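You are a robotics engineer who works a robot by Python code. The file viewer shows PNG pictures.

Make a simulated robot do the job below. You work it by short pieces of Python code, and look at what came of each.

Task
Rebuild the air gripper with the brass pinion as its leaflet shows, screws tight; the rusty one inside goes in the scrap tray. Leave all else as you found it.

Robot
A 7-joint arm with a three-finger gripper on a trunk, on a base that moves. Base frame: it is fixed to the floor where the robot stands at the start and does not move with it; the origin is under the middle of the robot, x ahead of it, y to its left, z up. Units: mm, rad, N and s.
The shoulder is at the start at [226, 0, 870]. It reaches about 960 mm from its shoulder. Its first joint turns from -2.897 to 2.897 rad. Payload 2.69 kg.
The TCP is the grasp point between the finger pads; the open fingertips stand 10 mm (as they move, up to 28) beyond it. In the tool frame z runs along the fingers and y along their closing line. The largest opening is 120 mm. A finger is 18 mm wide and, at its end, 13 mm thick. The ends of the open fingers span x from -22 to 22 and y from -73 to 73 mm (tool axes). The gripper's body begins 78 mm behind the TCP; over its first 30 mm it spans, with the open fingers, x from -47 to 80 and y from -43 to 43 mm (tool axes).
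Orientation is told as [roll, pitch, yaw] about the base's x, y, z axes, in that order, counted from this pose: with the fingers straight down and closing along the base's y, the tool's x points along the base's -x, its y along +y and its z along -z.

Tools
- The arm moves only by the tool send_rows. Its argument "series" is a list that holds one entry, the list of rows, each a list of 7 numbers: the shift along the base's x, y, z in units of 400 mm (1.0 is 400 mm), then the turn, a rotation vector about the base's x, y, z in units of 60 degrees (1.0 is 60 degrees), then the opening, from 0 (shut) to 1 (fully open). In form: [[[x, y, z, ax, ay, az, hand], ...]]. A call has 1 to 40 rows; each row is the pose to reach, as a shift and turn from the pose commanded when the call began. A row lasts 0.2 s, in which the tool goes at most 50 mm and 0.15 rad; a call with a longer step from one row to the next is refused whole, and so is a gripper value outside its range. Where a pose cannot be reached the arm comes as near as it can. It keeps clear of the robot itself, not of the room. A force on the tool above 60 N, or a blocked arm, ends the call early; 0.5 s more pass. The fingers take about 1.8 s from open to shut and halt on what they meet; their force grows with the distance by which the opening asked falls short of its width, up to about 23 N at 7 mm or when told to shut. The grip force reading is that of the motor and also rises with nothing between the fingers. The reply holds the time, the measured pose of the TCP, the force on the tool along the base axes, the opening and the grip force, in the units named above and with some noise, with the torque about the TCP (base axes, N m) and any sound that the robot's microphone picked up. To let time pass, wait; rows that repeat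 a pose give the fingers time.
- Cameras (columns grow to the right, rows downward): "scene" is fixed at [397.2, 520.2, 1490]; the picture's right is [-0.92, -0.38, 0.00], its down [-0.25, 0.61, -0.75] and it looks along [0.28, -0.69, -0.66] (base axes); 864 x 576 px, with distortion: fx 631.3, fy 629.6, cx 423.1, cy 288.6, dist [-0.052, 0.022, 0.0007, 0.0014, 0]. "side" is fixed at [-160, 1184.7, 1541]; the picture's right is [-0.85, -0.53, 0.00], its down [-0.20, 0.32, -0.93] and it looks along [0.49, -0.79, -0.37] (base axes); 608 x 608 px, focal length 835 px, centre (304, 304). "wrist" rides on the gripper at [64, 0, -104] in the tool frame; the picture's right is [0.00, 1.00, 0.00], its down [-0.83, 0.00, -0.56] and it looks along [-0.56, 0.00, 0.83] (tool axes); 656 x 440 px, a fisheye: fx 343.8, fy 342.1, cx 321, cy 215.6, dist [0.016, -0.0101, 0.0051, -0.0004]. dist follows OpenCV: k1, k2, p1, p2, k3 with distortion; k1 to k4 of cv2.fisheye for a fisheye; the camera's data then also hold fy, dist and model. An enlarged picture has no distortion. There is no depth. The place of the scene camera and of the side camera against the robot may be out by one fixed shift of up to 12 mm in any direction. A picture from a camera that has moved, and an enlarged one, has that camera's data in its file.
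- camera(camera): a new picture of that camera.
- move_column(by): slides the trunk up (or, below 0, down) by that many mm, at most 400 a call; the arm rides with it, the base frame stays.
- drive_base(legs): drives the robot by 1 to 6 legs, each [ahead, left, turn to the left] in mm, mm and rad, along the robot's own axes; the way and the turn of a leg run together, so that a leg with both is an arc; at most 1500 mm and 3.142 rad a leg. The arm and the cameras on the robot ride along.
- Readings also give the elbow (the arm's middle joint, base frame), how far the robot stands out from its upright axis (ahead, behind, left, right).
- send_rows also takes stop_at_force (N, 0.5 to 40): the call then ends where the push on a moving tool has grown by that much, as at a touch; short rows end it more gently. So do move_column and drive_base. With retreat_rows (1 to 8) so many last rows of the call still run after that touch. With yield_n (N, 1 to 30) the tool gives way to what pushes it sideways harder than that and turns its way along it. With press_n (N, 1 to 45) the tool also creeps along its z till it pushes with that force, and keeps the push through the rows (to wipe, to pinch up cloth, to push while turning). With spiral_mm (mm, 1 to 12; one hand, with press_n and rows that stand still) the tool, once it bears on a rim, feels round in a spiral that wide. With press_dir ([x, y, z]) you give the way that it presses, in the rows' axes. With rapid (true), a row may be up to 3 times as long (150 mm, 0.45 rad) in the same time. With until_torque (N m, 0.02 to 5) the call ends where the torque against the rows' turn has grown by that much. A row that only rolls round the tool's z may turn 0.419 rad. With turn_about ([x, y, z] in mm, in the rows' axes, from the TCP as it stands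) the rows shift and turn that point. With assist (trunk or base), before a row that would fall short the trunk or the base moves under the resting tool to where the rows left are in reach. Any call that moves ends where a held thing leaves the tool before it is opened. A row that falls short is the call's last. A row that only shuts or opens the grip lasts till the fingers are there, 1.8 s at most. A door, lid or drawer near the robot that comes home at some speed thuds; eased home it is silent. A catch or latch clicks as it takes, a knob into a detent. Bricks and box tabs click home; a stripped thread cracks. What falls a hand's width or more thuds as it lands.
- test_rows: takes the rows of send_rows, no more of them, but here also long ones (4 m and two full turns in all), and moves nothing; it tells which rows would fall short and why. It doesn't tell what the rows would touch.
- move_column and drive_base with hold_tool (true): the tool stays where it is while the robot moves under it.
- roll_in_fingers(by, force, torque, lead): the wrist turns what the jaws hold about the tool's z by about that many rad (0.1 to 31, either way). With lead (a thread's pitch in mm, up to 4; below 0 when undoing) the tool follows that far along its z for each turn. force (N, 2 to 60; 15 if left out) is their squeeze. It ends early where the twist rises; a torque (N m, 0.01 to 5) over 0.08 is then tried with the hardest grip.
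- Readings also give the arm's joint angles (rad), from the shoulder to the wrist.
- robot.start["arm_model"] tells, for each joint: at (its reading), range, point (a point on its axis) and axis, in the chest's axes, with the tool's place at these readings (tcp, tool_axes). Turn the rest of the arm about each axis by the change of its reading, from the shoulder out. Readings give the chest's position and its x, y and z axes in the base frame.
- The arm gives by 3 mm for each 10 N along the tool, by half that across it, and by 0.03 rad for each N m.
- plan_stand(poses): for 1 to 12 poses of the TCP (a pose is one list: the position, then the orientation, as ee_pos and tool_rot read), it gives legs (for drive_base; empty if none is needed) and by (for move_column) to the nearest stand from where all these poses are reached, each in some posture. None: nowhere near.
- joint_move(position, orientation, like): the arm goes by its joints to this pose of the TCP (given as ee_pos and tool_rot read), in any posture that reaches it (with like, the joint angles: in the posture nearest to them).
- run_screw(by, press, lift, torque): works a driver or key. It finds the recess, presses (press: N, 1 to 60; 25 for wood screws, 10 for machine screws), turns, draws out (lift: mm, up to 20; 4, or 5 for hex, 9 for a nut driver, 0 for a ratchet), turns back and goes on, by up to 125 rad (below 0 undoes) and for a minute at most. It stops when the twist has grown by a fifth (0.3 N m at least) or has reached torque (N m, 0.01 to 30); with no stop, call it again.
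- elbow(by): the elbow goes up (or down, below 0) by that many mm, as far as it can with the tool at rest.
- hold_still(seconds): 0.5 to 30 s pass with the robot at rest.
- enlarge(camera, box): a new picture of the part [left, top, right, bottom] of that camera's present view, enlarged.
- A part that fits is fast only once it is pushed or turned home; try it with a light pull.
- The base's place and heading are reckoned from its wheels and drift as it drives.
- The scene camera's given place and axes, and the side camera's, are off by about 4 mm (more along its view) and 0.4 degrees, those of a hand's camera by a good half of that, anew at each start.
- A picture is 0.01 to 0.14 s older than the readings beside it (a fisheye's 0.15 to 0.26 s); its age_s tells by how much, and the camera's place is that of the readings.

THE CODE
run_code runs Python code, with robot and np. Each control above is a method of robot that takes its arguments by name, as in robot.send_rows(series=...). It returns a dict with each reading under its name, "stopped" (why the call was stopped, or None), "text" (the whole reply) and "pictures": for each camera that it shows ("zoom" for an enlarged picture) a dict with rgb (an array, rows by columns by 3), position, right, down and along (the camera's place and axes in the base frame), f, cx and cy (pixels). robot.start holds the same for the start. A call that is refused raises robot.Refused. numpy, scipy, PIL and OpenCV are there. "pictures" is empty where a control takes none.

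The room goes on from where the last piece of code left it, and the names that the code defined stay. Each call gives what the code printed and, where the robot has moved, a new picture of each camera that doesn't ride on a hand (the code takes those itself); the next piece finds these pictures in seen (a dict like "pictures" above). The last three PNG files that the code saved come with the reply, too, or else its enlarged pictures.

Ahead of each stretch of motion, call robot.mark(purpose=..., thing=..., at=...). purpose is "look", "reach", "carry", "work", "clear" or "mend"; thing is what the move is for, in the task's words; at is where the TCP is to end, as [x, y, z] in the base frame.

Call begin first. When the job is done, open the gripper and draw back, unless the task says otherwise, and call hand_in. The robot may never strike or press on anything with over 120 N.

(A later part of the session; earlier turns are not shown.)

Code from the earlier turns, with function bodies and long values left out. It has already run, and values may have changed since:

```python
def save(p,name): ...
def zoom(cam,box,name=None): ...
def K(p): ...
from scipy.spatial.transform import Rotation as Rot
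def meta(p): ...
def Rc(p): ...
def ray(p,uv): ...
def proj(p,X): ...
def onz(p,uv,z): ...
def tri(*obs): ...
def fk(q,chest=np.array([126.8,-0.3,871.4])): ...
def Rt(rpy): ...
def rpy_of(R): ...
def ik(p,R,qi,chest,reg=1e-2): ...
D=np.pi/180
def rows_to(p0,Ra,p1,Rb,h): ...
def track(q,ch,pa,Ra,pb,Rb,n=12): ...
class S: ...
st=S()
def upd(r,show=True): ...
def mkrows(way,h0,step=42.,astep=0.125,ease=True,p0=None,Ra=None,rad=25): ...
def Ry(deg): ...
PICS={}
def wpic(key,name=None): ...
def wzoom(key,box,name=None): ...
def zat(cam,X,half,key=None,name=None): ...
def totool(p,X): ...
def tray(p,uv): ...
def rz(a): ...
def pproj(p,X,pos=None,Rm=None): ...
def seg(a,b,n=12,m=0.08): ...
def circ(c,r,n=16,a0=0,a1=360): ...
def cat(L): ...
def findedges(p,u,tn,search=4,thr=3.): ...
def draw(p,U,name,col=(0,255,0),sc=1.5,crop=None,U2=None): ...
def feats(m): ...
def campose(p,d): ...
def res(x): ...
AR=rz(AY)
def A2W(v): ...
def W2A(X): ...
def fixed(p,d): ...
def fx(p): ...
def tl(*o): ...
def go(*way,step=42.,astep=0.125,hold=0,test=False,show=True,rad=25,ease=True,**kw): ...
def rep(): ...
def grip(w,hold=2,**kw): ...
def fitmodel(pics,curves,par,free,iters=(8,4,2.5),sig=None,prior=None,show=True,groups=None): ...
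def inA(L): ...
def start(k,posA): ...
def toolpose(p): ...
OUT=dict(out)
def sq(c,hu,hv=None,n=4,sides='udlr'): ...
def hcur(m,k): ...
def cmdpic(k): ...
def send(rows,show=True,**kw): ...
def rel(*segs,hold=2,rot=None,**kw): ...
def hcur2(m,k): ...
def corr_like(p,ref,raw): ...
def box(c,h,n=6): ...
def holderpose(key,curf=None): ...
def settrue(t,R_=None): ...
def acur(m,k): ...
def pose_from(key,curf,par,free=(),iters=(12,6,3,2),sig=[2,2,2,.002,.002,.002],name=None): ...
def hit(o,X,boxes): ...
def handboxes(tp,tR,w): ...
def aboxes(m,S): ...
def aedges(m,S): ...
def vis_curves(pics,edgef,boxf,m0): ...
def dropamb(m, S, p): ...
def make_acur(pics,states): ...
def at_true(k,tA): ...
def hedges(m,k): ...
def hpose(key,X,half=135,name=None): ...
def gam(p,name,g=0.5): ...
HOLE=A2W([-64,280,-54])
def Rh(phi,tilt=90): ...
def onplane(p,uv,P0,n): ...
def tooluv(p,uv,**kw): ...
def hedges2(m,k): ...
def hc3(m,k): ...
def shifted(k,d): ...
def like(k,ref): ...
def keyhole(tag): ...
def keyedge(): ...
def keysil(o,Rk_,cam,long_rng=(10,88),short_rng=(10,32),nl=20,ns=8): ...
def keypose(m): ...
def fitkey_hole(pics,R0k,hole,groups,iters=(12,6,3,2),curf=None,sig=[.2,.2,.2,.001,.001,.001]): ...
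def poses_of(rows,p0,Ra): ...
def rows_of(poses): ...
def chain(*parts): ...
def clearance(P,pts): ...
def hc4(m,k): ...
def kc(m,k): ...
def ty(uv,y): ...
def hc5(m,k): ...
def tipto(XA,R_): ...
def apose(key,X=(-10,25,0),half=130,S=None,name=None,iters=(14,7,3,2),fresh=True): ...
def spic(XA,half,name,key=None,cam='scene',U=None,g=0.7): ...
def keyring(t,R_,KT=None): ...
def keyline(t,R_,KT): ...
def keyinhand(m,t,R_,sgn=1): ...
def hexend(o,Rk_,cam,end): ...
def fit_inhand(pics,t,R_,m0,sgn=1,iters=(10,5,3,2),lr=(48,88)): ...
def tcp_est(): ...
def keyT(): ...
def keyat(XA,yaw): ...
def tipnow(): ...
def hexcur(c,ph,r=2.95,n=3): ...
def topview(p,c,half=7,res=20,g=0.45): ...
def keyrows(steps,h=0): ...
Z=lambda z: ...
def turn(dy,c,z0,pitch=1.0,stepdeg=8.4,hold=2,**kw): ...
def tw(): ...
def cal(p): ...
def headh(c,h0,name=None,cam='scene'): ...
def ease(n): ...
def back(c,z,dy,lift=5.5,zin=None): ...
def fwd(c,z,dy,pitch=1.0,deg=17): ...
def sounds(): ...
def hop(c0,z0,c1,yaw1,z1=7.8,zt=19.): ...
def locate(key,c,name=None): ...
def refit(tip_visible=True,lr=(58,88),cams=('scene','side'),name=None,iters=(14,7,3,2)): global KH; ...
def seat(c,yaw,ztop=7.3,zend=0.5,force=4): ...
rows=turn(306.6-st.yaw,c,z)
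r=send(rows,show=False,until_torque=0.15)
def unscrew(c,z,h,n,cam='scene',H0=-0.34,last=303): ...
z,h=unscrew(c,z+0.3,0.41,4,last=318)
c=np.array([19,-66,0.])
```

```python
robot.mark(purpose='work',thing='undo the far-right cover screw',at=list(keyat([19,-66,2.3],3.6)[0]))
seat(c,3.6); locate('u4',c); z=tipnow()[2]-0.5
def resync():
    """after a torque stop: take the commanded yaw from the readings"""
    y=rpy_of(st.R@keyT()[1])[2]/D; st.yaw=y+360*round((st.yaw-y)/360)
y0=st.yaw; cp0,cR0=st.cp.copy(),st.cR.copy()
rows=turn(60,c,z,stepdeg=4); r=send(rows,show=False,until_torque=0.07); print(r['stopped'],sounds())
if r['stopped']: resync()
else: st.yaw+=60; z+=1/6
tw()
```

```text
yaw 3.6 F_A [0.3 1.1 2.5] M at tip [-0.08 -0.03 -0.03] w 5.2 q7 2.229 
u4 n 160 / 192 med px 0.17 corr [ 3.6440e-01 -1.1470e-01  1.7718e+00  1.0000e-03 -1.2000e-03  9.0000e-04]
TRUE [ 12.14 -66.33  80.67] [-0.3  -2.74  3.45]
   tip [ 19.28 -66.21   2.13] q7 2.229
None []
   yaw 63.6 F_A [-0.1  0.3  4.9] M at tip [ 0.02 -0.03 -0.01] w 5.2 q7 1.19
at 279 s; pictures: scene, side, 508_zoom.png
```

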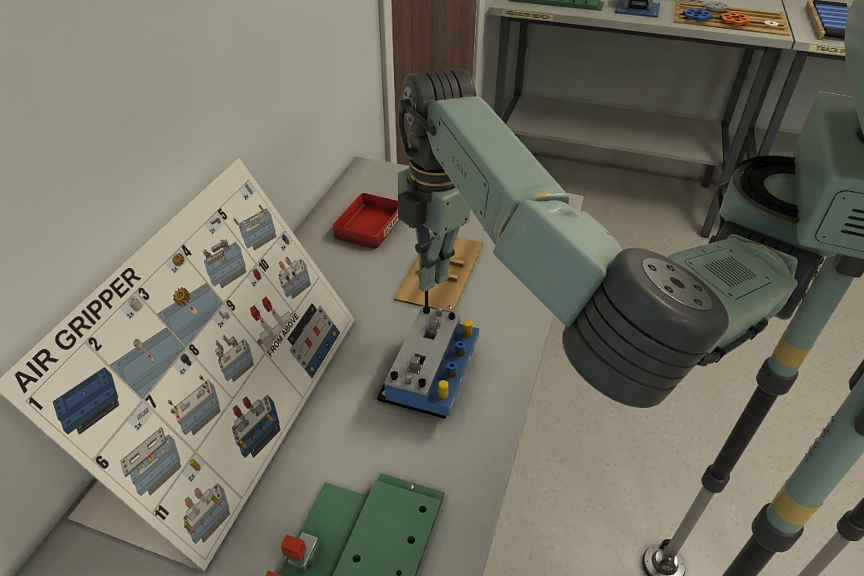

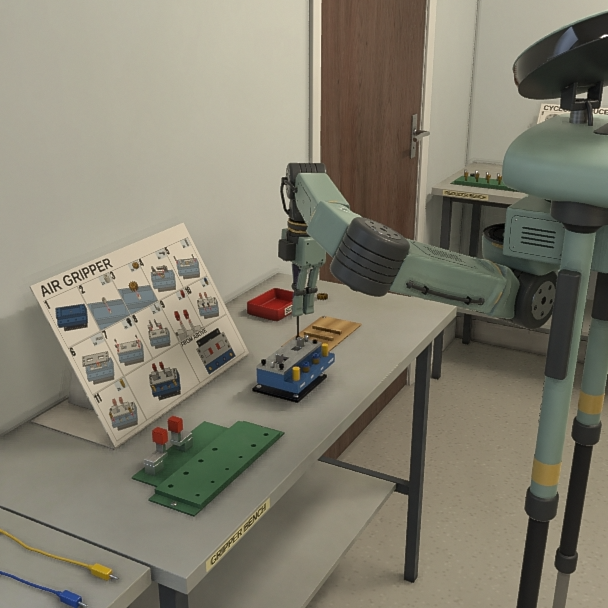

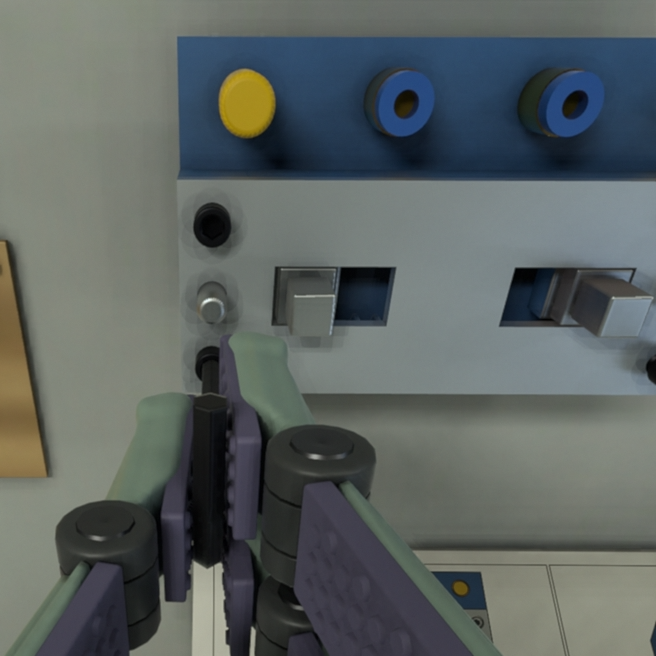

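```python
z=fwd(c,z+1.2,292-st.yaw); h,du=headh(c,0.5); print(h,du)
z,h=unscrew(c,z,h,4,H0=-0.24,last=310)
```

```text
yaw 292.0 F_A [ 1.   0.3 -0.3] M at tip [-0.   -0.05 -0.05] w 5.2 q7 -2.707 
0.48 -0.09
   yaw -11.0 F_A [0.6 0.6 0.6] M at tip [-0.02  0.03 -0.03] w 5.2 q7 2.48 
   yaw 292.0 F_A [ 1.1 -0.1  0.1] M at tip [ 0.01  0.05 -0.02] w 5.2 q7 -2.707 
stroke 0 head 1.59 du -0.08 []
   yaw -11.0 F_A [ 0.1 -0.5  1.1] M at tip [-0.01  0.02  0.01] w 5.2 q7 2.48 
   yaw 292.0 F_A [0.4 0.7 0.4] M at tip [-0.11  0.02 -0.01] w 5.2 q7 -2.688 
stroke 1 head 2.4 du -0.08 []
   yaw -11.0 F_A [-0.1 -0.2  0.8] M at tip [ 0.03 -0.03  0.01] w 5.2 q7 2.471 
   yaw 292.0 F_A [ 1.1 -0.2  0.4] M at tip [-0.04  0.04 -0.02] w 5.2 q7 -2.693 
stroke 2 head 3.19 du -0.06 []
   yaw -11.0 F_A [-0.   0.2  1.8] M at tip [-0.02 -0.01 -0.01] w 5.2 q7 2.484 
   yaw 299.0 F_A [ 0.5 -0.4  0.5] M at tip [ 0.06  0.   -0.  ] w 5.2 q7 -2.81 
stroke 3 head 3.71 du 0.23 []
at 320 s; pictures: scene, side, a.png
```

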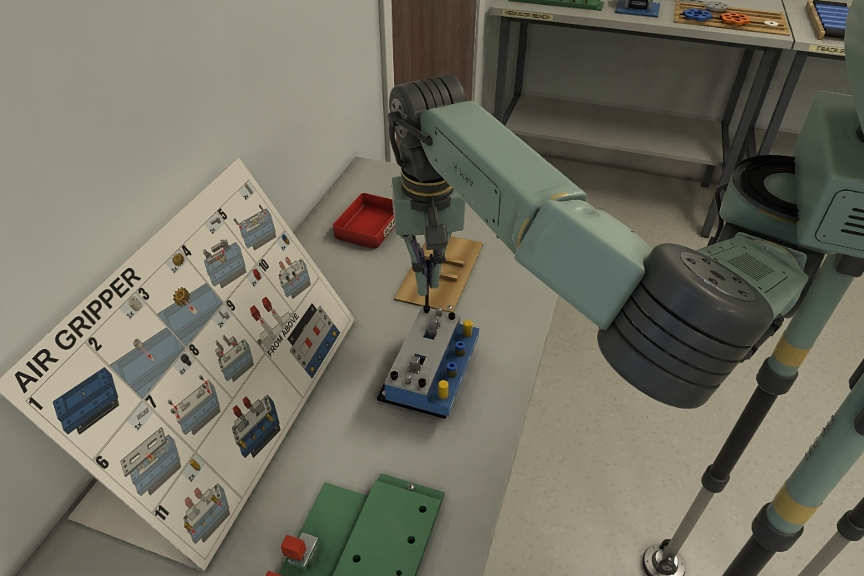

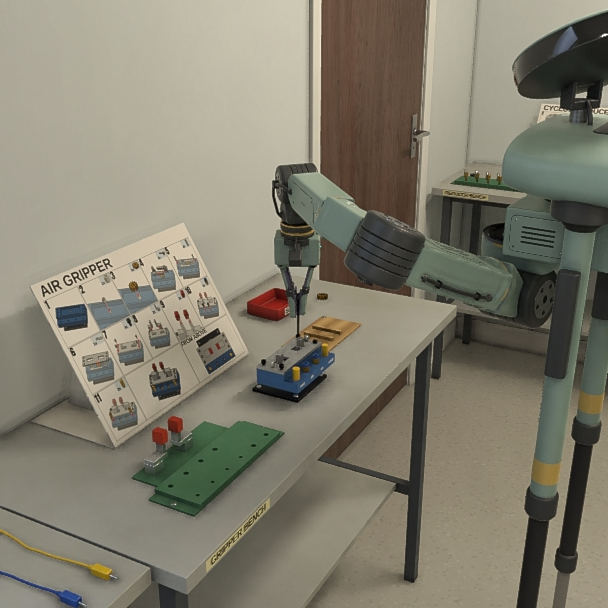

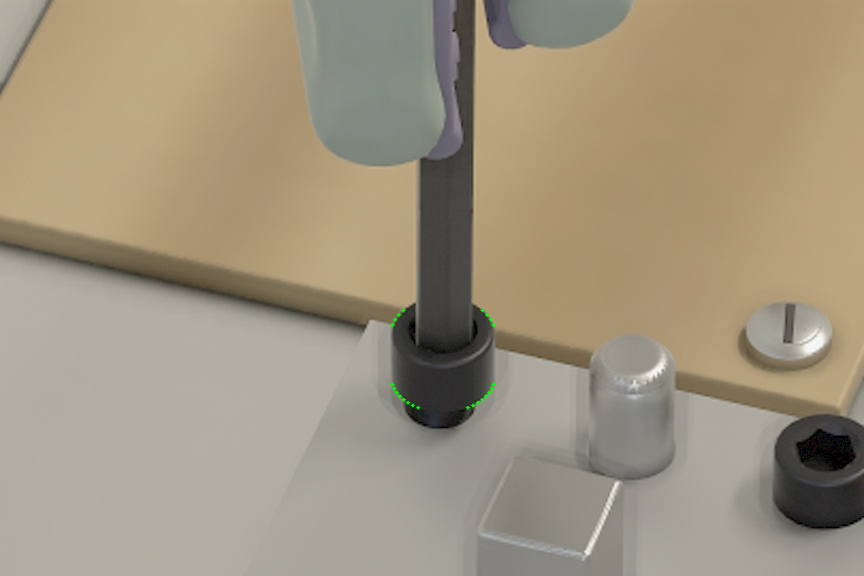

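```python
robot.mark(purpose='carry',thing='hex key to the near-right cover screw',at=list(keyat([-19,-66,7.8],3.6)[0]))
hop(c,z,[-19,-66],3.6); c=np.array([-19,-66,0.]); locate('u5',c); refit()
robot.mark(purpose='work',thing='undo the near-right cover screw',at=list(keyat([-19,-66,2.3],3.6)[0]))
seat(c,3.6,zend=1.0); locate('u6',c); z=tipnow()[2]-0.1
if z<3.2:
    z=fwd(c,z,292-st.yaw); h,du=headh(c,0.5); print(h,du)
    z,h=unscrew(c,z,h,4,H0=-0.19,last=312)
```

```text
u5 n 126 / 155 med px 0.17 corr [-2.0690e-01  2.6090e-01 -1.6059e+00  3.0000e-04  6.0000e-04  1.1000e-03]
TRUE [-26.09 -66.33  84.77] [-0.3  -2.41  3.67]
   tip [-19.4  -66.18   6.2 ] q7 2.178
   key corner [ -7.34   0.07 -14.23] angle 2.61 -0.33 tip [-3.11  0.61 78.67] moved [ 0.27  0.06 -0.12] tipA [-19.68 -66.12   6.3 ]
   yaw 3.6 F_A [-0.5  0.3  0.1] M at tip [-0.   -0.02 -0.01] w 5.2 q7 2.178 
u6 n 120 / 151 med px 0.14 corr [5.8520e-01 3.4000e-01 1.3346e+00 1.0000e-04 6.0000e-04 2.3000e-03]
TRUE [-25.03 -66.13  81.43] [-0.26 -2.44  3.72]
   tip [-18.59 -65.87   2.96] q7 2.178
   yaw 292.0 F_A [ 2.2 -0.1  0.2] M at tip [-0.    0.02 -0.01] w 5.2 q7 -2.714 
0.52 -0.07
   yaw -11.0 F_A [0.2 0.  0.4] M at tip [ 0.03  0.01 -0.  ] w 5.2 q7 2.447 
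   yaw 292.0 F_A [ 2.3 -0.4 -0. ] M at tip [0.04 0.01 0.01] w 5.2 q7 -2.717 
stroke 0 head 1.57 du -0.08 []
   yaw -11.0 F_A [ 0.7 -0.1  0.5] M at tip [ 0.   -0.01 -0.03] w 5.2 q7 2.435 
   yaw 292.0 F_A [ 1.6 -0.1  0.4] M at tip [ 0.06 -0.02 -0.02] w 5.2 q7 -2.731 
stroke 1 head 2.37 du -0.07 []
   yaw -11.0 F_A [ 0.6  0.7 -0.8] M at tip [-0.05  0.01 -0.01] w 5.2 q7 2.447 
   yaw 292.0 F_A [1.5 0.2 0.7] M at tip [-0.03  0.06 -0.  ] w 5.2 q7 -2.721 
stroke 2 head 3.19 du -0.07 []
   yaw -11.0 F_A [ 0.2  0.  -0.2] M at tip [-0.    0.03  0.01] w 5.2 q7 2.428 
   yaw 301.0 F_A [ 0.7 -1.3  0.1] M at tip [0.06 0.03 0.04] w 5.2 q7 -2.885 
stroke 3 head 3.68 du 0.21 []
at 367 s; pictures: scene, side, a.png
```

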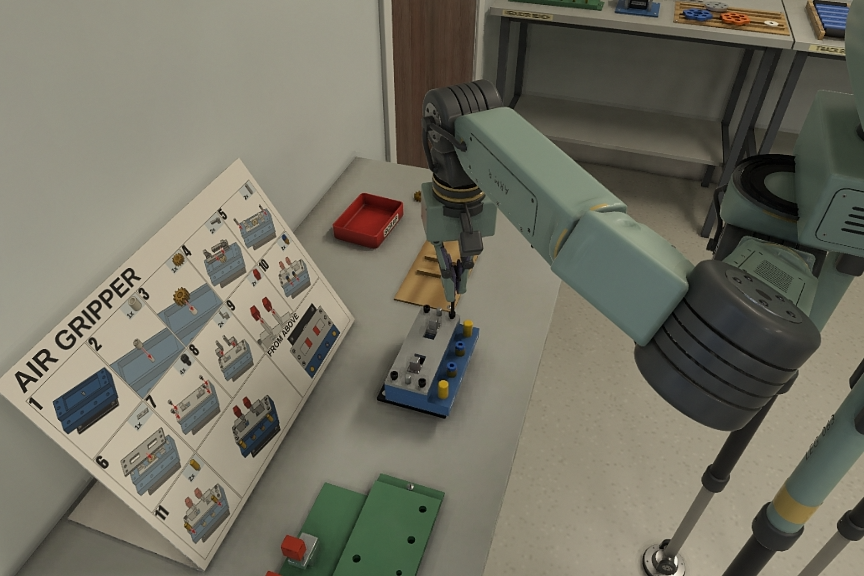

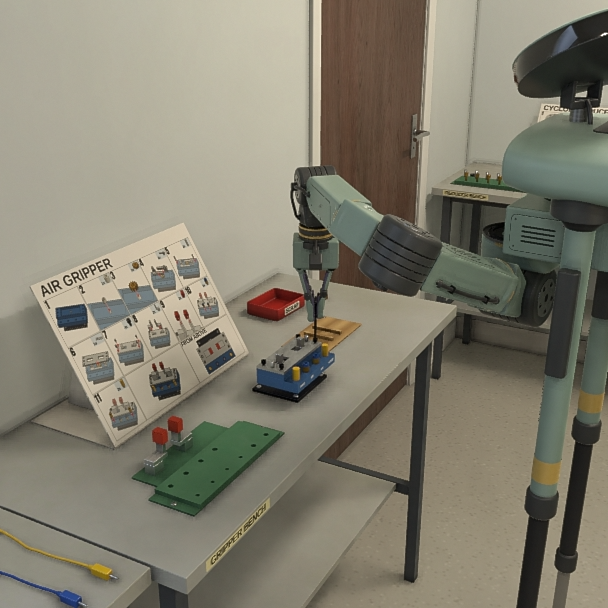

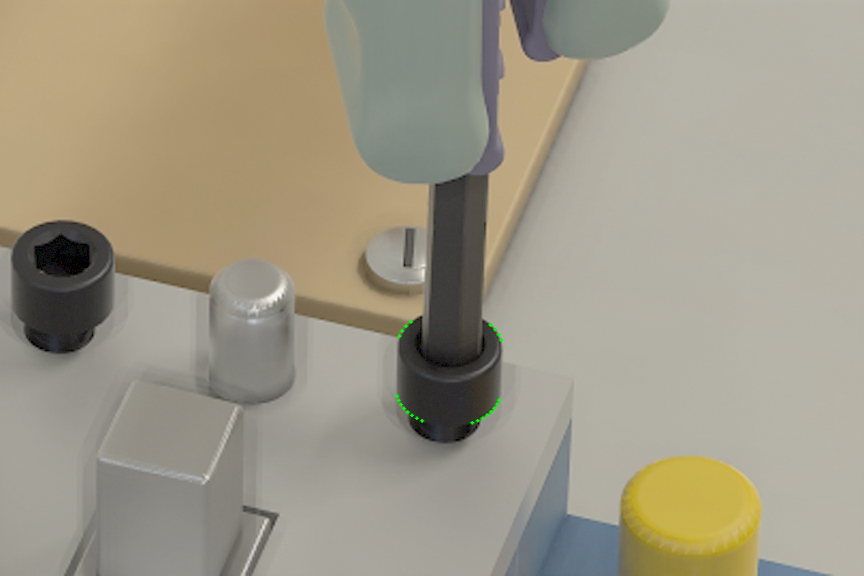

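```python
HA=np.array([-64,280,-54.])
robot.mark(purpose='carry',thing='hex key to the holder hole',at=list(keyat(HA+[0,0,-8],273.6)[0]))
P=chain(([keyat([-19,-66,14],st.yaw)],dict(step=3,ease=False)),([keyat([-19,-60,32],298),keyat([-30,110,32],285),keyat(HA+[0,0,30],273.6),keyat(HA+[0,0,4],273.6)],dict(step=36,rad=14)))
send(rows_of(P+[P[-1]]*2)); st.yaw=273.6
t,R_=hpose('p1',[-45,320,-54],half=135,name='a.png'); settrue(t,R_); print('tip',(tipnow()-HA).round(2))
gam(zat('wrist',HOLE,22),'b.png',0.6)
```

```text
t 371.3 cmdA [-64.2 286.7  28.5] eeA [-64.2 288.4  25.4] camA [-64.1 287.3  24.8] rpy [ -0.34  -2.98 -86.75] cmd [ -0.33  -2.61 -86.39] 
  FA [-0.2 -0.2 -0.8] MA [0.   0.   0.01] w 5.2 g 21.5 stop None | []
p1 n 61 / 113 med px 0.09 corr [ 1.4056e+00 -2.5370e-01 -1.5033e+00 -6.0000e-04 -2.1000e-03  2.3000e-03]
TRUE [-63.31 286.47  26.86] [ -0.58  -2.91 -86.84]
tip [ 0.44 -0.63  2.44]
at 371 s; pictures: scene, side, a.png, b.png
```

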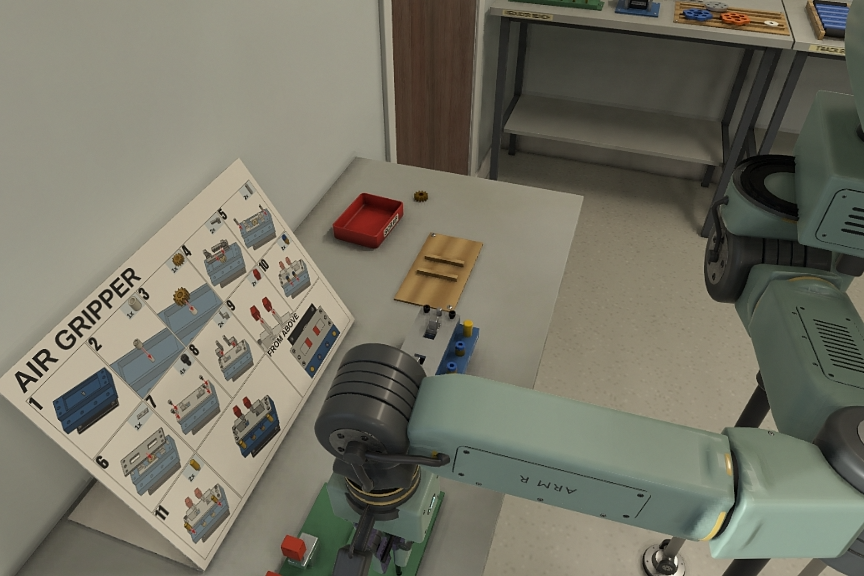

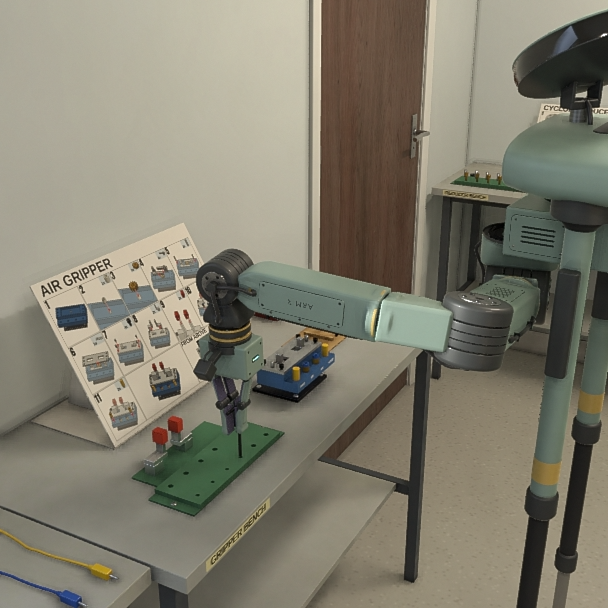

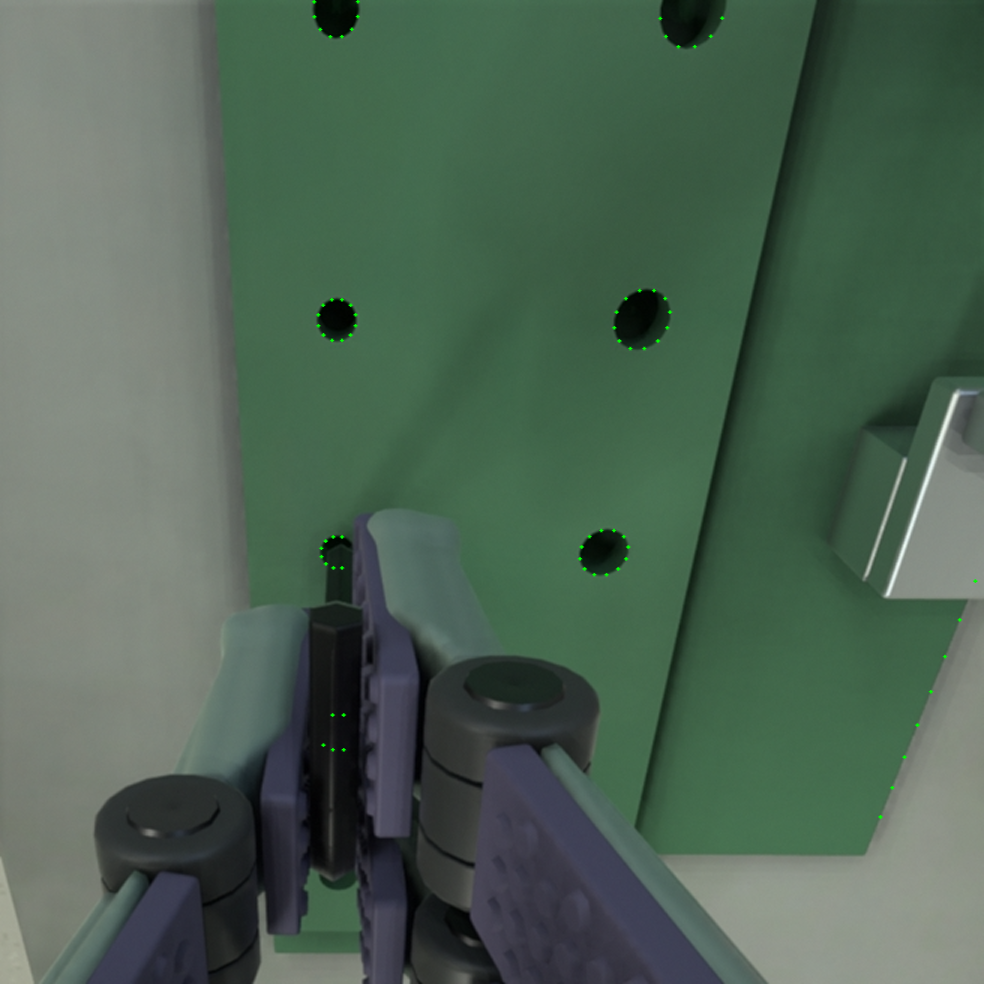

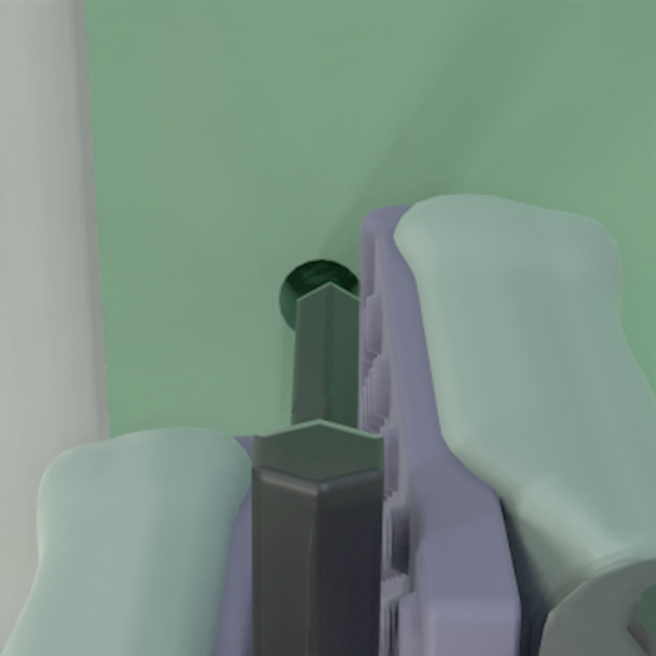

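```python
rel(([-0.65,0.55,-1],0.8),([-0.65,0.55,-4.5],0.9),([-0.65,0.55,-12.5],1.4),stop_at_force=3,hold=0)
t,R_=hpose('p2',[-45,320,-54],half=135); settrue(t,R_); print('tip',(tipnow()-HA).round(2))
if (tipnow()-HA)[2]<-6.5:
    piv=HOLE+[0,0,-4]; Rr=Rot.from_rotvec(AR@np.array([-8.5*D,0,0])).as_matrix()
    go((piv+Rr@(st.cp-piv)+[0,0,0.3],Rr@st.cR),astep=0.04,step=4)
    robot.mark(purpose='clear',thing='hex key standing in the holder',at=list(st.cp-60*st.cR[:,2]))
    send([[0,0,0,0,0,0,w_/120] for w_ in (9,13,17,21,25,25,25)])
gam(zat('side',HOLE+[0,0,50],45),'c.png',0.7); gam(zat('wrist',st.cp+st.cR@[0,0,20],110),'b.png',0.7)
```

```text
t 374.5 cmdA [-63.4 288.5  14.7] eeA [-63.5 288.9  15.1] camA [-63.3 288.   14.4] rpy [ -0.34  -2.98 -86.75] cmd [ -0.34  -2.98 -86.75] 
  FA [-0.6  0.2  0.9] MA [0.01 0.02 0.01] w 5.2 g 21.3 stop stopped in row 12: the force on the tool changed by as much as was asked; the commanded pose now lies on the row's line, as far along as the tool got | ["stopped in row 12: the force on the tool changed by as much as was asked; the commanded pose now lies on the row's line, as far along as the tool got"]
p2 n 55 / 106 med px 0.09 corr [ 1.2390e-01 -1.5094e+00  1.2329e+00  2.0000e-04 -2.3000e-03  2.0000e-03]
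TRUE [-63.87 286.97  15.95] [ -0.61  -2.96 -86.77]
tip [-0.14 -0.2  -8.47]
t 375.9 cmdA [-63.9 297.8  14.4] eeA [-63.6 298.   14.1] camA [-62.7 298.9  12.7] rpy [ -0.52 -11.12 -86.63] cmd [ -0.55 -11.46 -86.78] 
  FA [-0.4 -0.5 -0.1] MA [ 0.05  0.09 -0.01] w 5.2 g 21.8 stop None | []
t 377.6 cmdA [-63.9 297.8  14.4] eeA [-63.6 298.4  14.2] camA [-63.2 297.9  13.2] rpy [ -0.52 -11.46 -86.34] cmd [ -0.55 -11.46 -86.78] 
  FA [ 0.  -0.2 -0. ] MA [-0.01 -0.01  0.  ] w 25.2 g 0.1 stop None | []
at 378 s; pictures: scene, side, c.png, b.png
```

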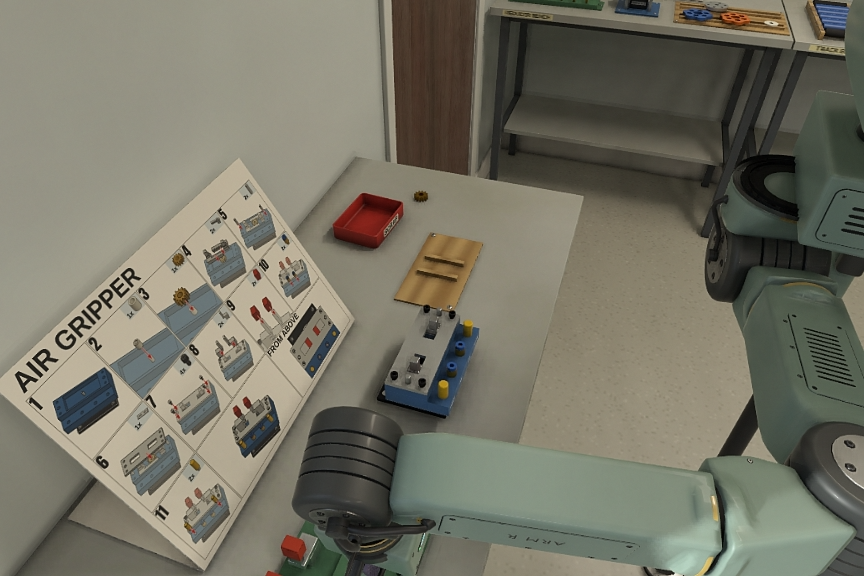

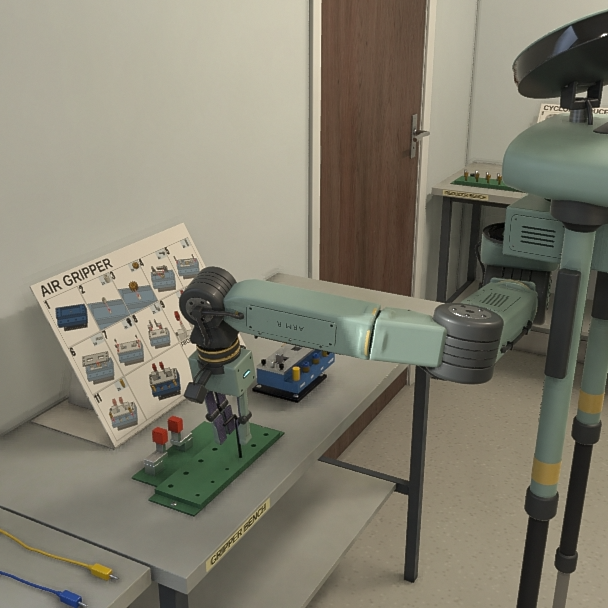

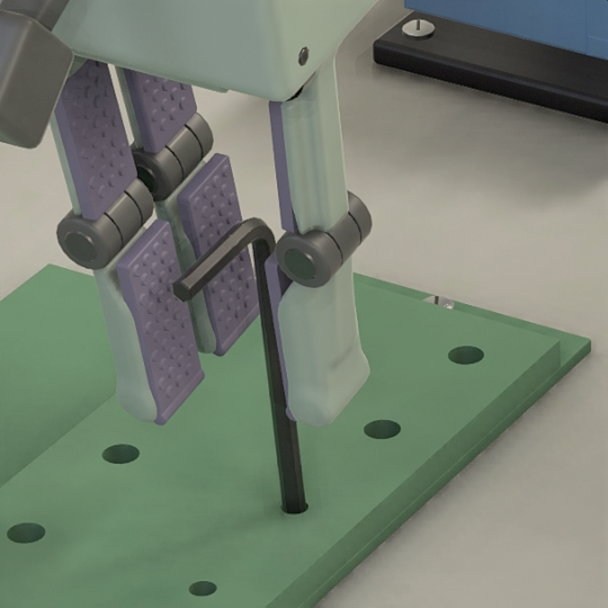

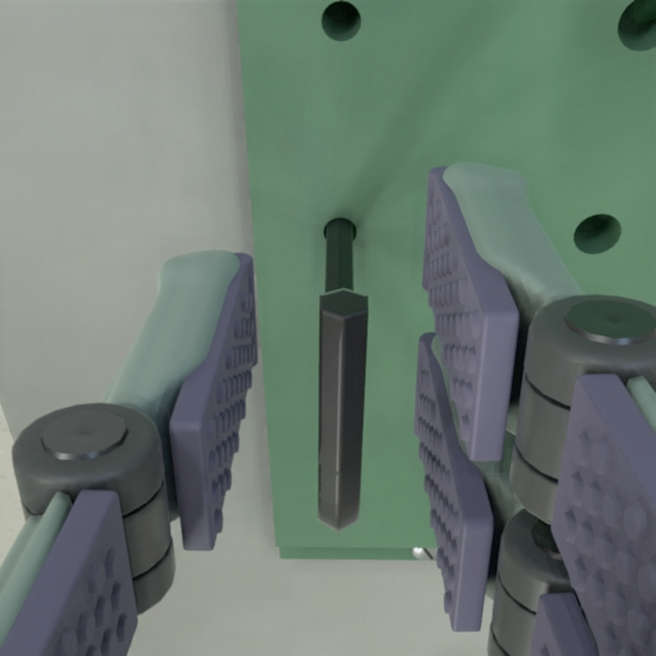

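```python
Rc_=Ry(273.6)
robot.mark(purpose='reach',thing='cover of the air gripper',at=list(A2W([0,0,20.6])))
P=chain(([(st.cp-52*st.cR[:,2],None,30)],dict(step=20,ease=False)),([(A2W([-50,250,85]),None,45),(A2W([0,30,70]),Rc_,70),(A2W([0,0,50]),Rc_,70),(A2W([0,0,36]),Rc_,70)],dict(step=38,rad=18)))
send(rows_of(P+[P[-1]]*2))
t,R_=apose('c1',X=(-10,25,0),half=140,name='a.png'); settrue(t,R_)
spic([-10,0,5],45,'b.png'); wpic('c1w','c.png')
```

```text
t 380.9 cmdA [-0. -0. 36.] eeA [ 0.7  1.8 36. ] camA [-1.6  2.1 34.2] rpy [  0.29   0.17 -86.29] cmd [ -0.    0.  -86.4] 
  FA [ 0.3 -0.3 -0.2] MA [0.   0.   0.03] w 69.5 g 0.0 stop None | []
c1 n 144 / 161 med px 0.19 corr [-0.9076 -0.3818 -0.0962 -0.0025 -0.0024  0.0028]
TRUE [-1.510e+00 -1.000e-02  3.571e+01] [ 2.000e-02  3.400e-01 -8.637e+01]
at 381 s; pictures: scene, side, a.png, b.png, c.png
```

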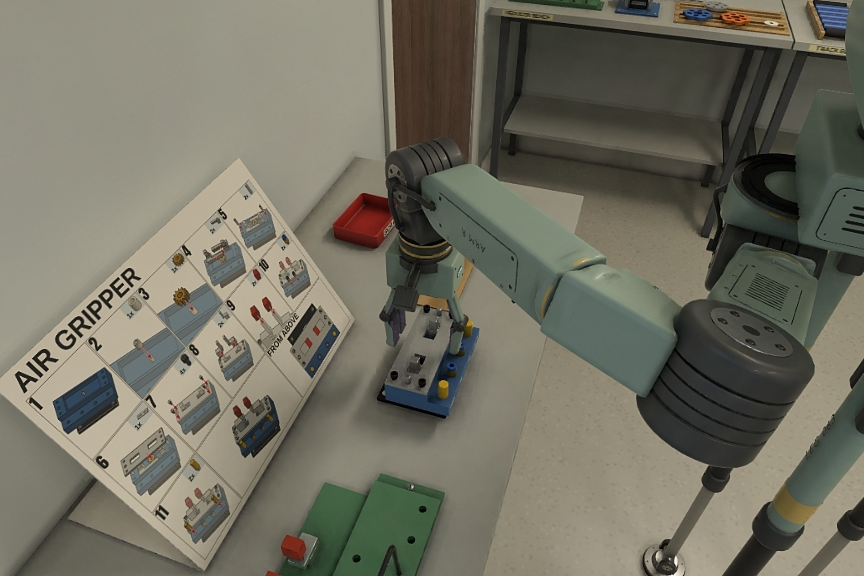

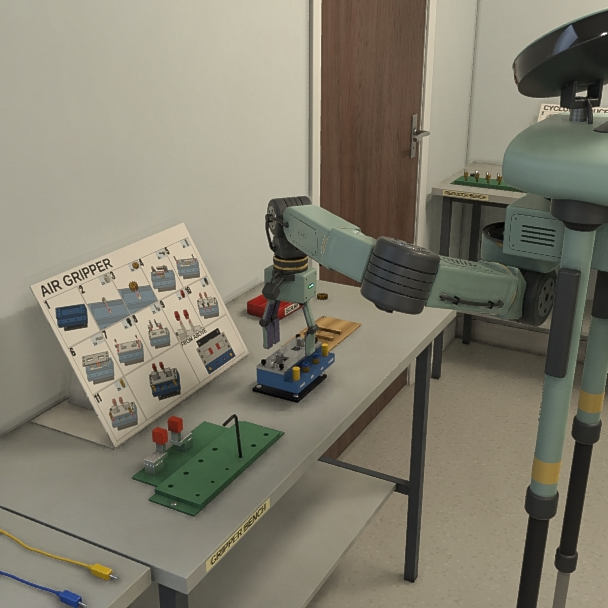

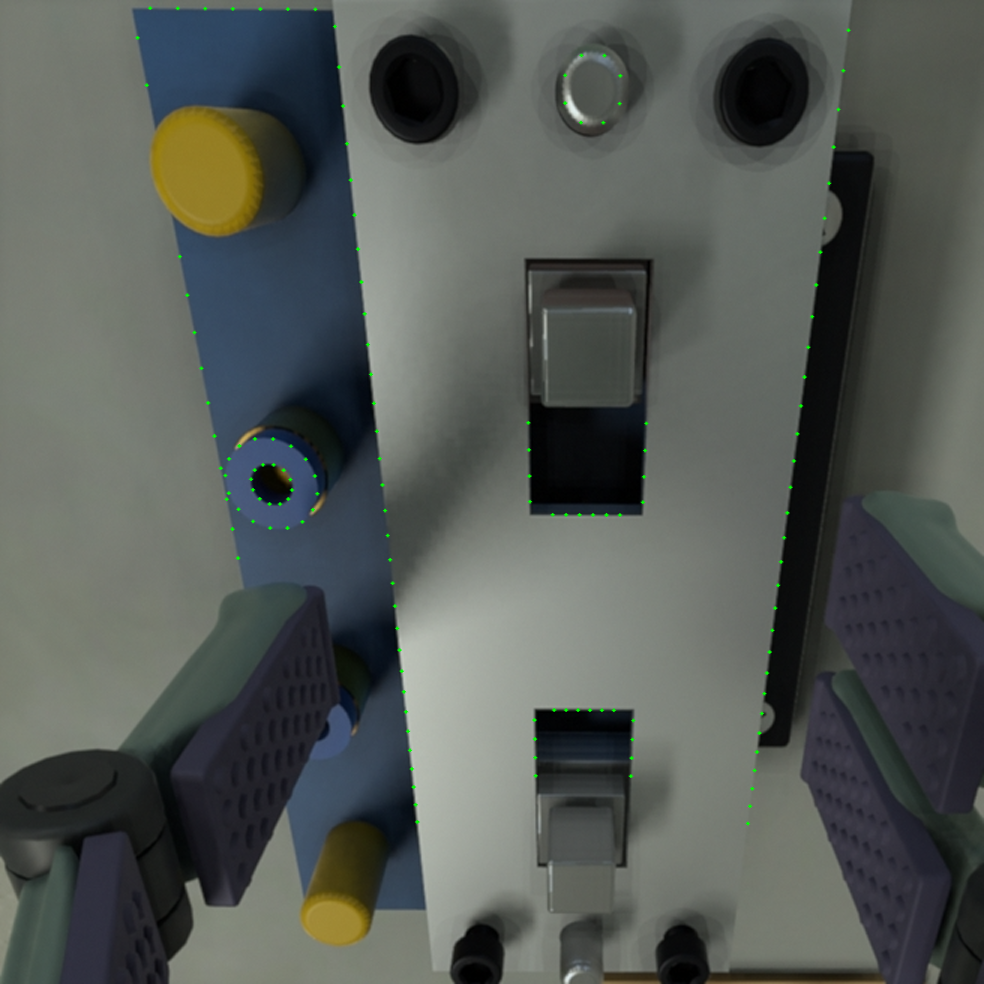

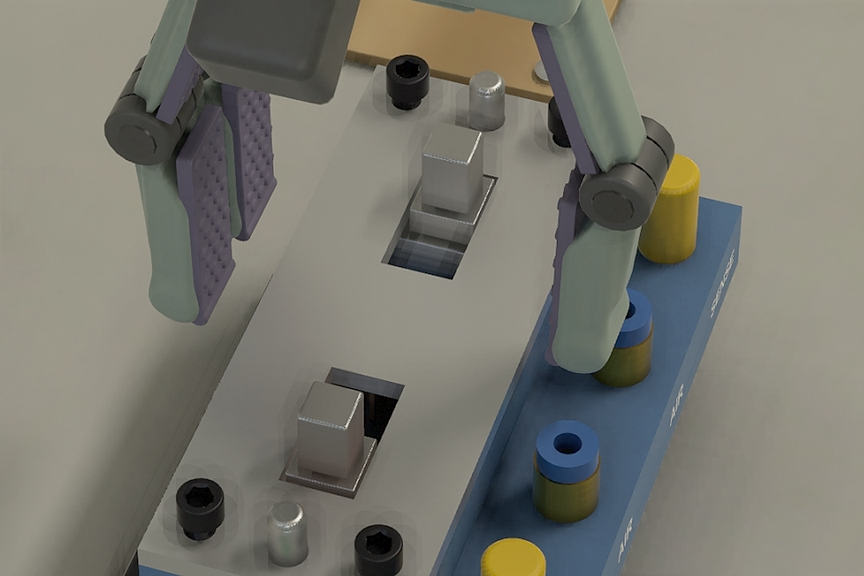

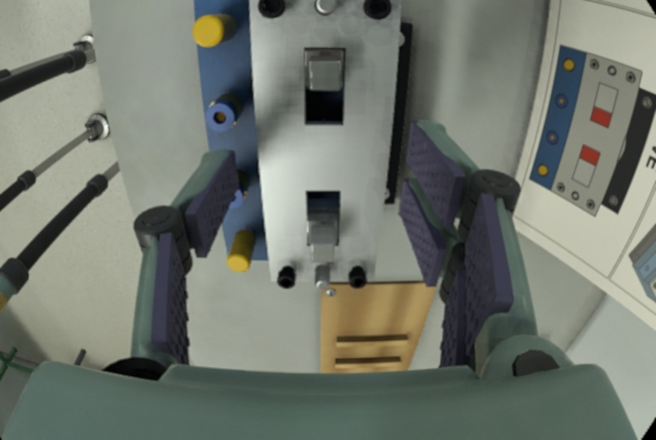

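```python
sp=cal(zat('scene',A2W([-10,0,5]),45)); T_,R_=st.cp,st.cR
for uv,y in (((201,324),35.1),((244,240),35.1),((235,262),35.1),((276,183),35.1)):
    print((R_.T@(onplane(sp,uv,T_+R_[:,1]*y,R_[:,1])-T_)).round(2))
PICS['c1s']=sp
def postcur(m,k):
    L=[]
    for s_,nm in((1,'L'),(-1,'R')): L+=sq([m['u'+nm],m['v'+nm],m['pz']],m['ph'],n=5)
    return inA(L)
pm=dict(uL=0,vL=40.3,uR=0,vR=-40.3,pz=17,ph=5.2)
pics={'c1':OUT['c1'],'u1':OUT['u1'],'u3':OUT['u3'],'s':sp}
pm,o=fitmodel(pics,postcur,pm,list(pm),iters=(5,3,2),groups={'c1':0,'u1':-1,'u3':-1,'s':-1},sig=[.01]*3+[1e-5]*3)
draw(o['c1'],o['c1']['U'],'a.png')
go((A2W([0,0,28]),Rc_,68),(A2W([0,0,20.4]),Rc_,66),step=4,stop_at_force=4,hold=1)
t,R_=apose('c2',X=(-10,25,0),half=140); settrue(t,R_)
spic([-10,0,0],36,'b.png'); spic([-10,0,0],40,'c.png',cam='side')
```

```text
[25.23 35.1  22.23]
[-0.67 35.1  22.26]
[ 4.94 35.1  23.5 ]
[-20.61  35.1   23.86]
c1 n 38 / 40 med px 0.3 corr [-0.0006  0.0025 -0.0007 -0.     -0.     -0.    ]
u1 n 37 / 40 med px 0.28 corr 
u3 n 35 / 40 med px 0.37 corr 
s n 39 / 40 med px 0.53 corr 
{'uL': -0.114, 'vL': 40.197, 'uR': -0.212, 'vR': -39.888, 'pz': 16.403, 'ph': 5.367}
t 382.6 cmdA [-0.  -0.  20.4] eeA [ 0.4  2.5 21. ] camA [ 0.6  1.1 19. ] rpy [  0.4   -0.29 -86.34] cmd [  0.    0.  -86.4] 
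  FA [ 0.6  1.7 -0.2] MA [0.03 0.01 0.03] w 66.5 g 0.0 stop None | []
c2 n 129 / 153 med px 0.2 corr [-1.599e-01 -3.246e-01  6.030e-02  1.000e-04 -2.300e-03  7.000e-04]
TRUE [-0.54 -0.35 20.48] [  0.23  -0.3  -86.38]
at 383 s; pictures: scene, side, a.png, b.png, c.png
```

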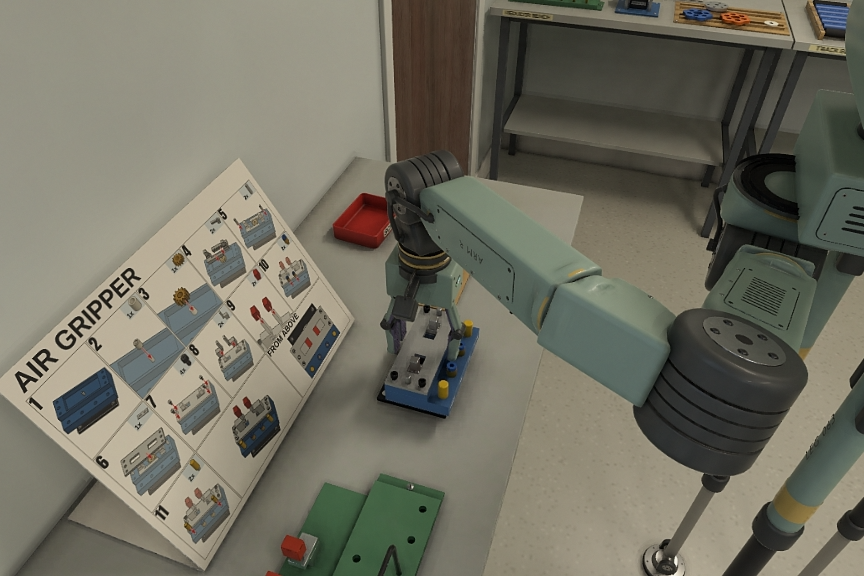

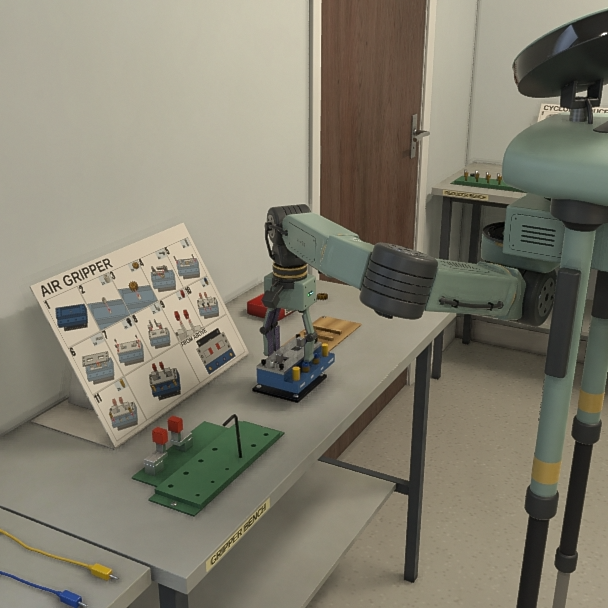

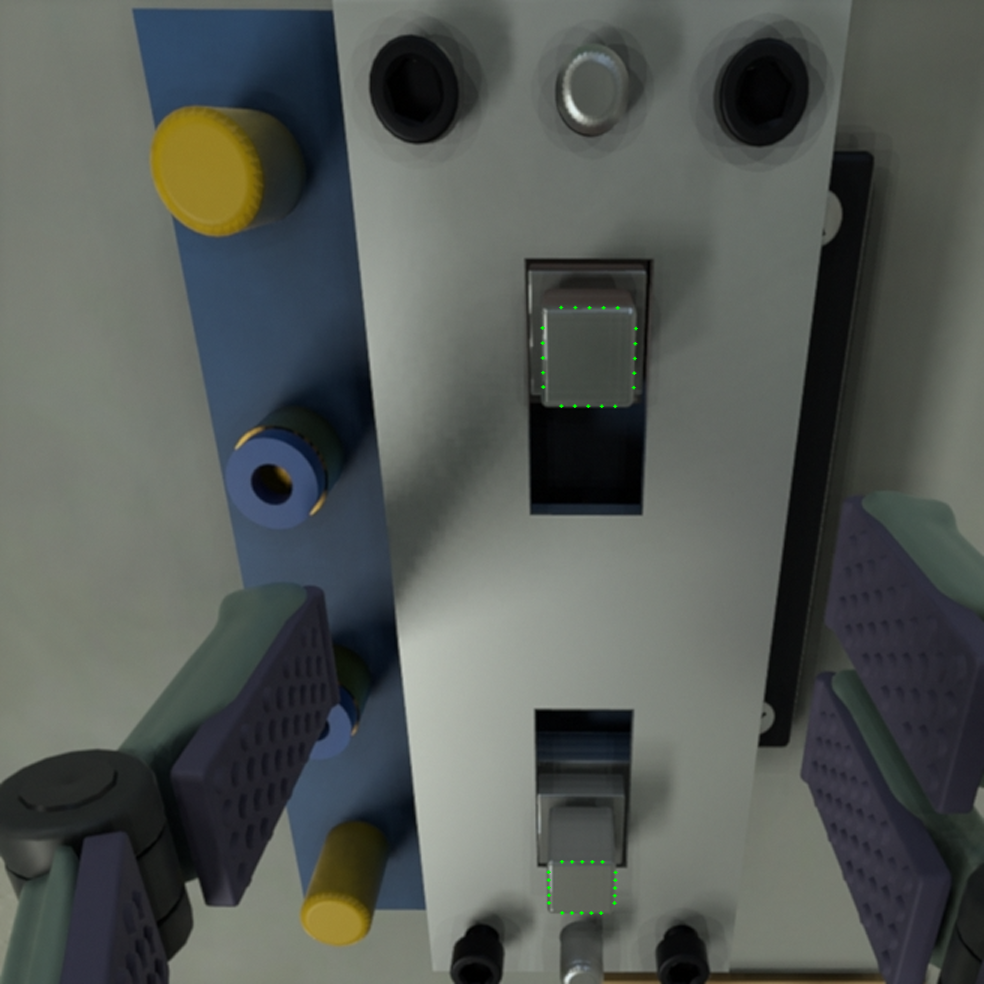

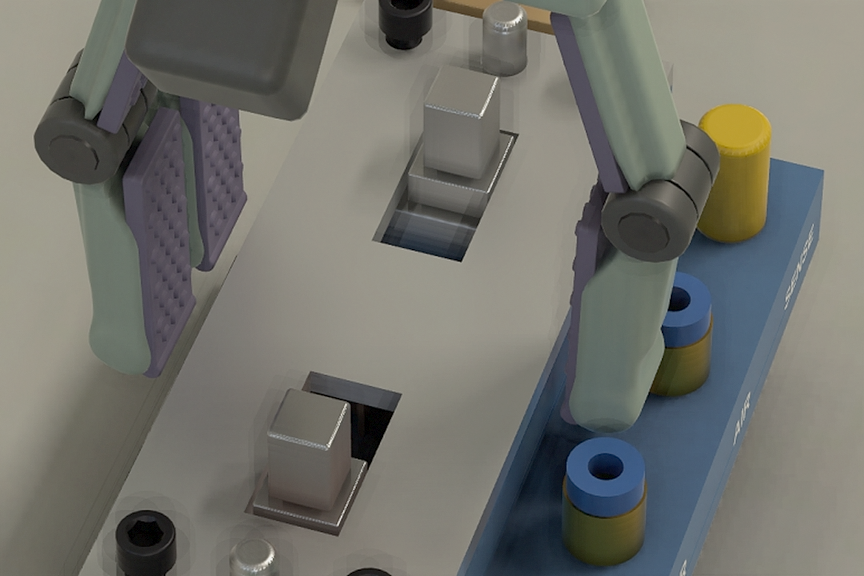

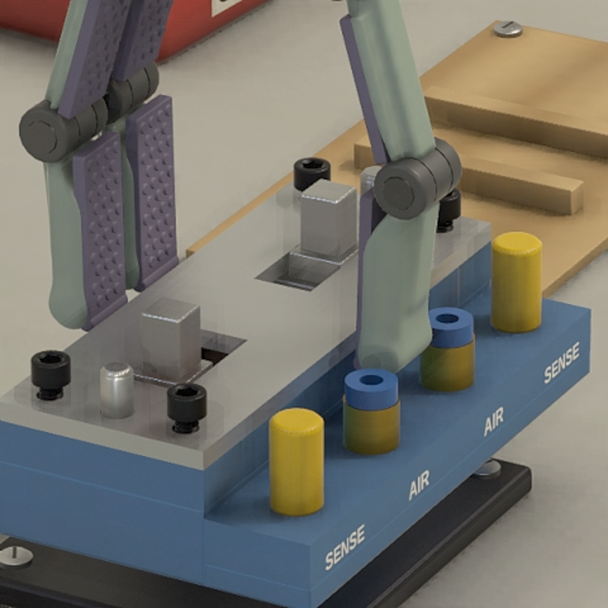

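```python
sp=cal(zat('scene',A2W([-10,0,0]),36)); dp=cal(zat('side',A2W([-10,0,0]),40)); T_,R_=st.cp,st.cR
print('tipA corner',tl((sp,(156,377)),(dp,(88,331))),W2A(onplane(sp,(156,377),T_+R_[:,0]*21.7,R_[:,0])).round(2),W2A(onplane(dp,(88,331),T_+R_[:,0]*21.7,R_[:,0])).round(2))
```

```text
tipA corner (array([34. , 22.1, -4.7]), [0.2, 0.2]) [34.21 21.23 -5.55] [34.73 21.23 -5.24]
at 383 s; pictures: 604_zoom.png, 606_zoom.png
```

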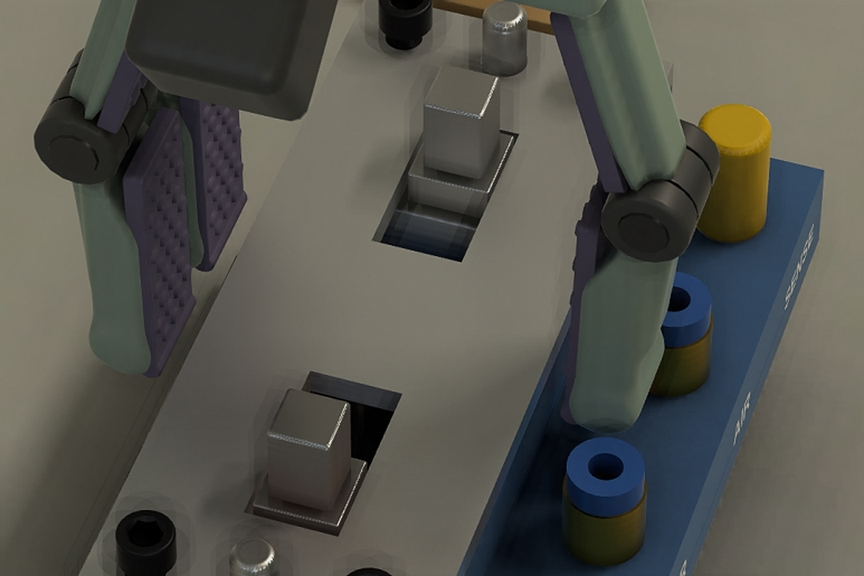

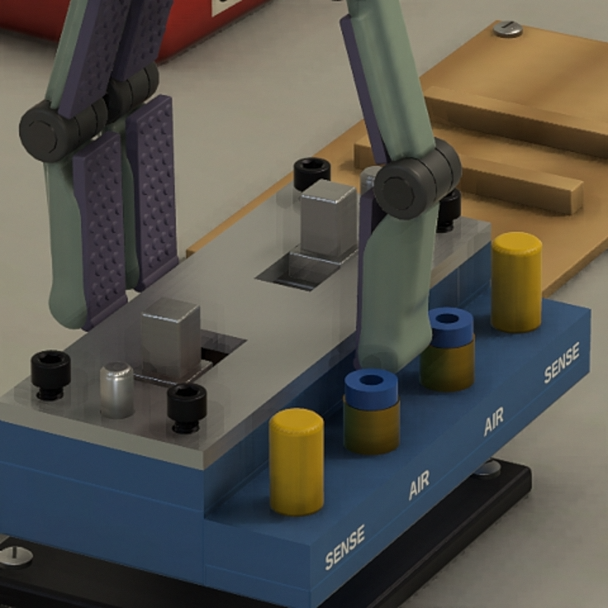

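```python
grip(0)
t,R_=apose('c3',X=(-10,25,0),half=140); settrue(t,R_); COVG=(t.copy(),R_.copy())
robot.mark(purpose='carry',thing='cover, with its four loose screws, to the wooden rest',at=[690,-255,841])
rel(([0,0,4],1),([0,0,8],2),stop_at_force=22,hold=2)
spic([-10,0,0],50,'b.png'); spic([-10,0,0],45,'c.png',cam='side')
```

```text
t 383.8 cmdA [-0.5 -0.3 20.5] eeA [ 0.6  2.4 20.9] camA [ 1.   1.1 19. ] rpy [  0.52  -0.29 -86.34] cmd [  0.23  -0.3  -86.38] 
  FA [0.2 0.1 0.2] MA [-0.01  0.19 -0.05] w 58.0 g 22.9 stop None | []
c3 n 110 / 134 med px 0.26 corr [ 9.10e-01  5.20e-02  3.07e-02  2.00e-04 -2.60e-03  5.00e-04]
TRUE [-0.19 -0.39 20.52] [  0.24  -0.3  -86.41]
t 385.6 cmdA [-0.2 -0.4 28.5] eeA [ 0.3  2.4 27.8] camA [ 1.   0.7 25.4] rpy [  0.4   -0.29 -86.34] cmd [  0.24  -0.3  -86.41] 
  FA [-0.3 -0.2 -0.9] MA [-0.01  0.   -0.01] w 58.0 g 23.1 stop None | []
at 386 s; pictures: scene, side, b.png, c.png
```

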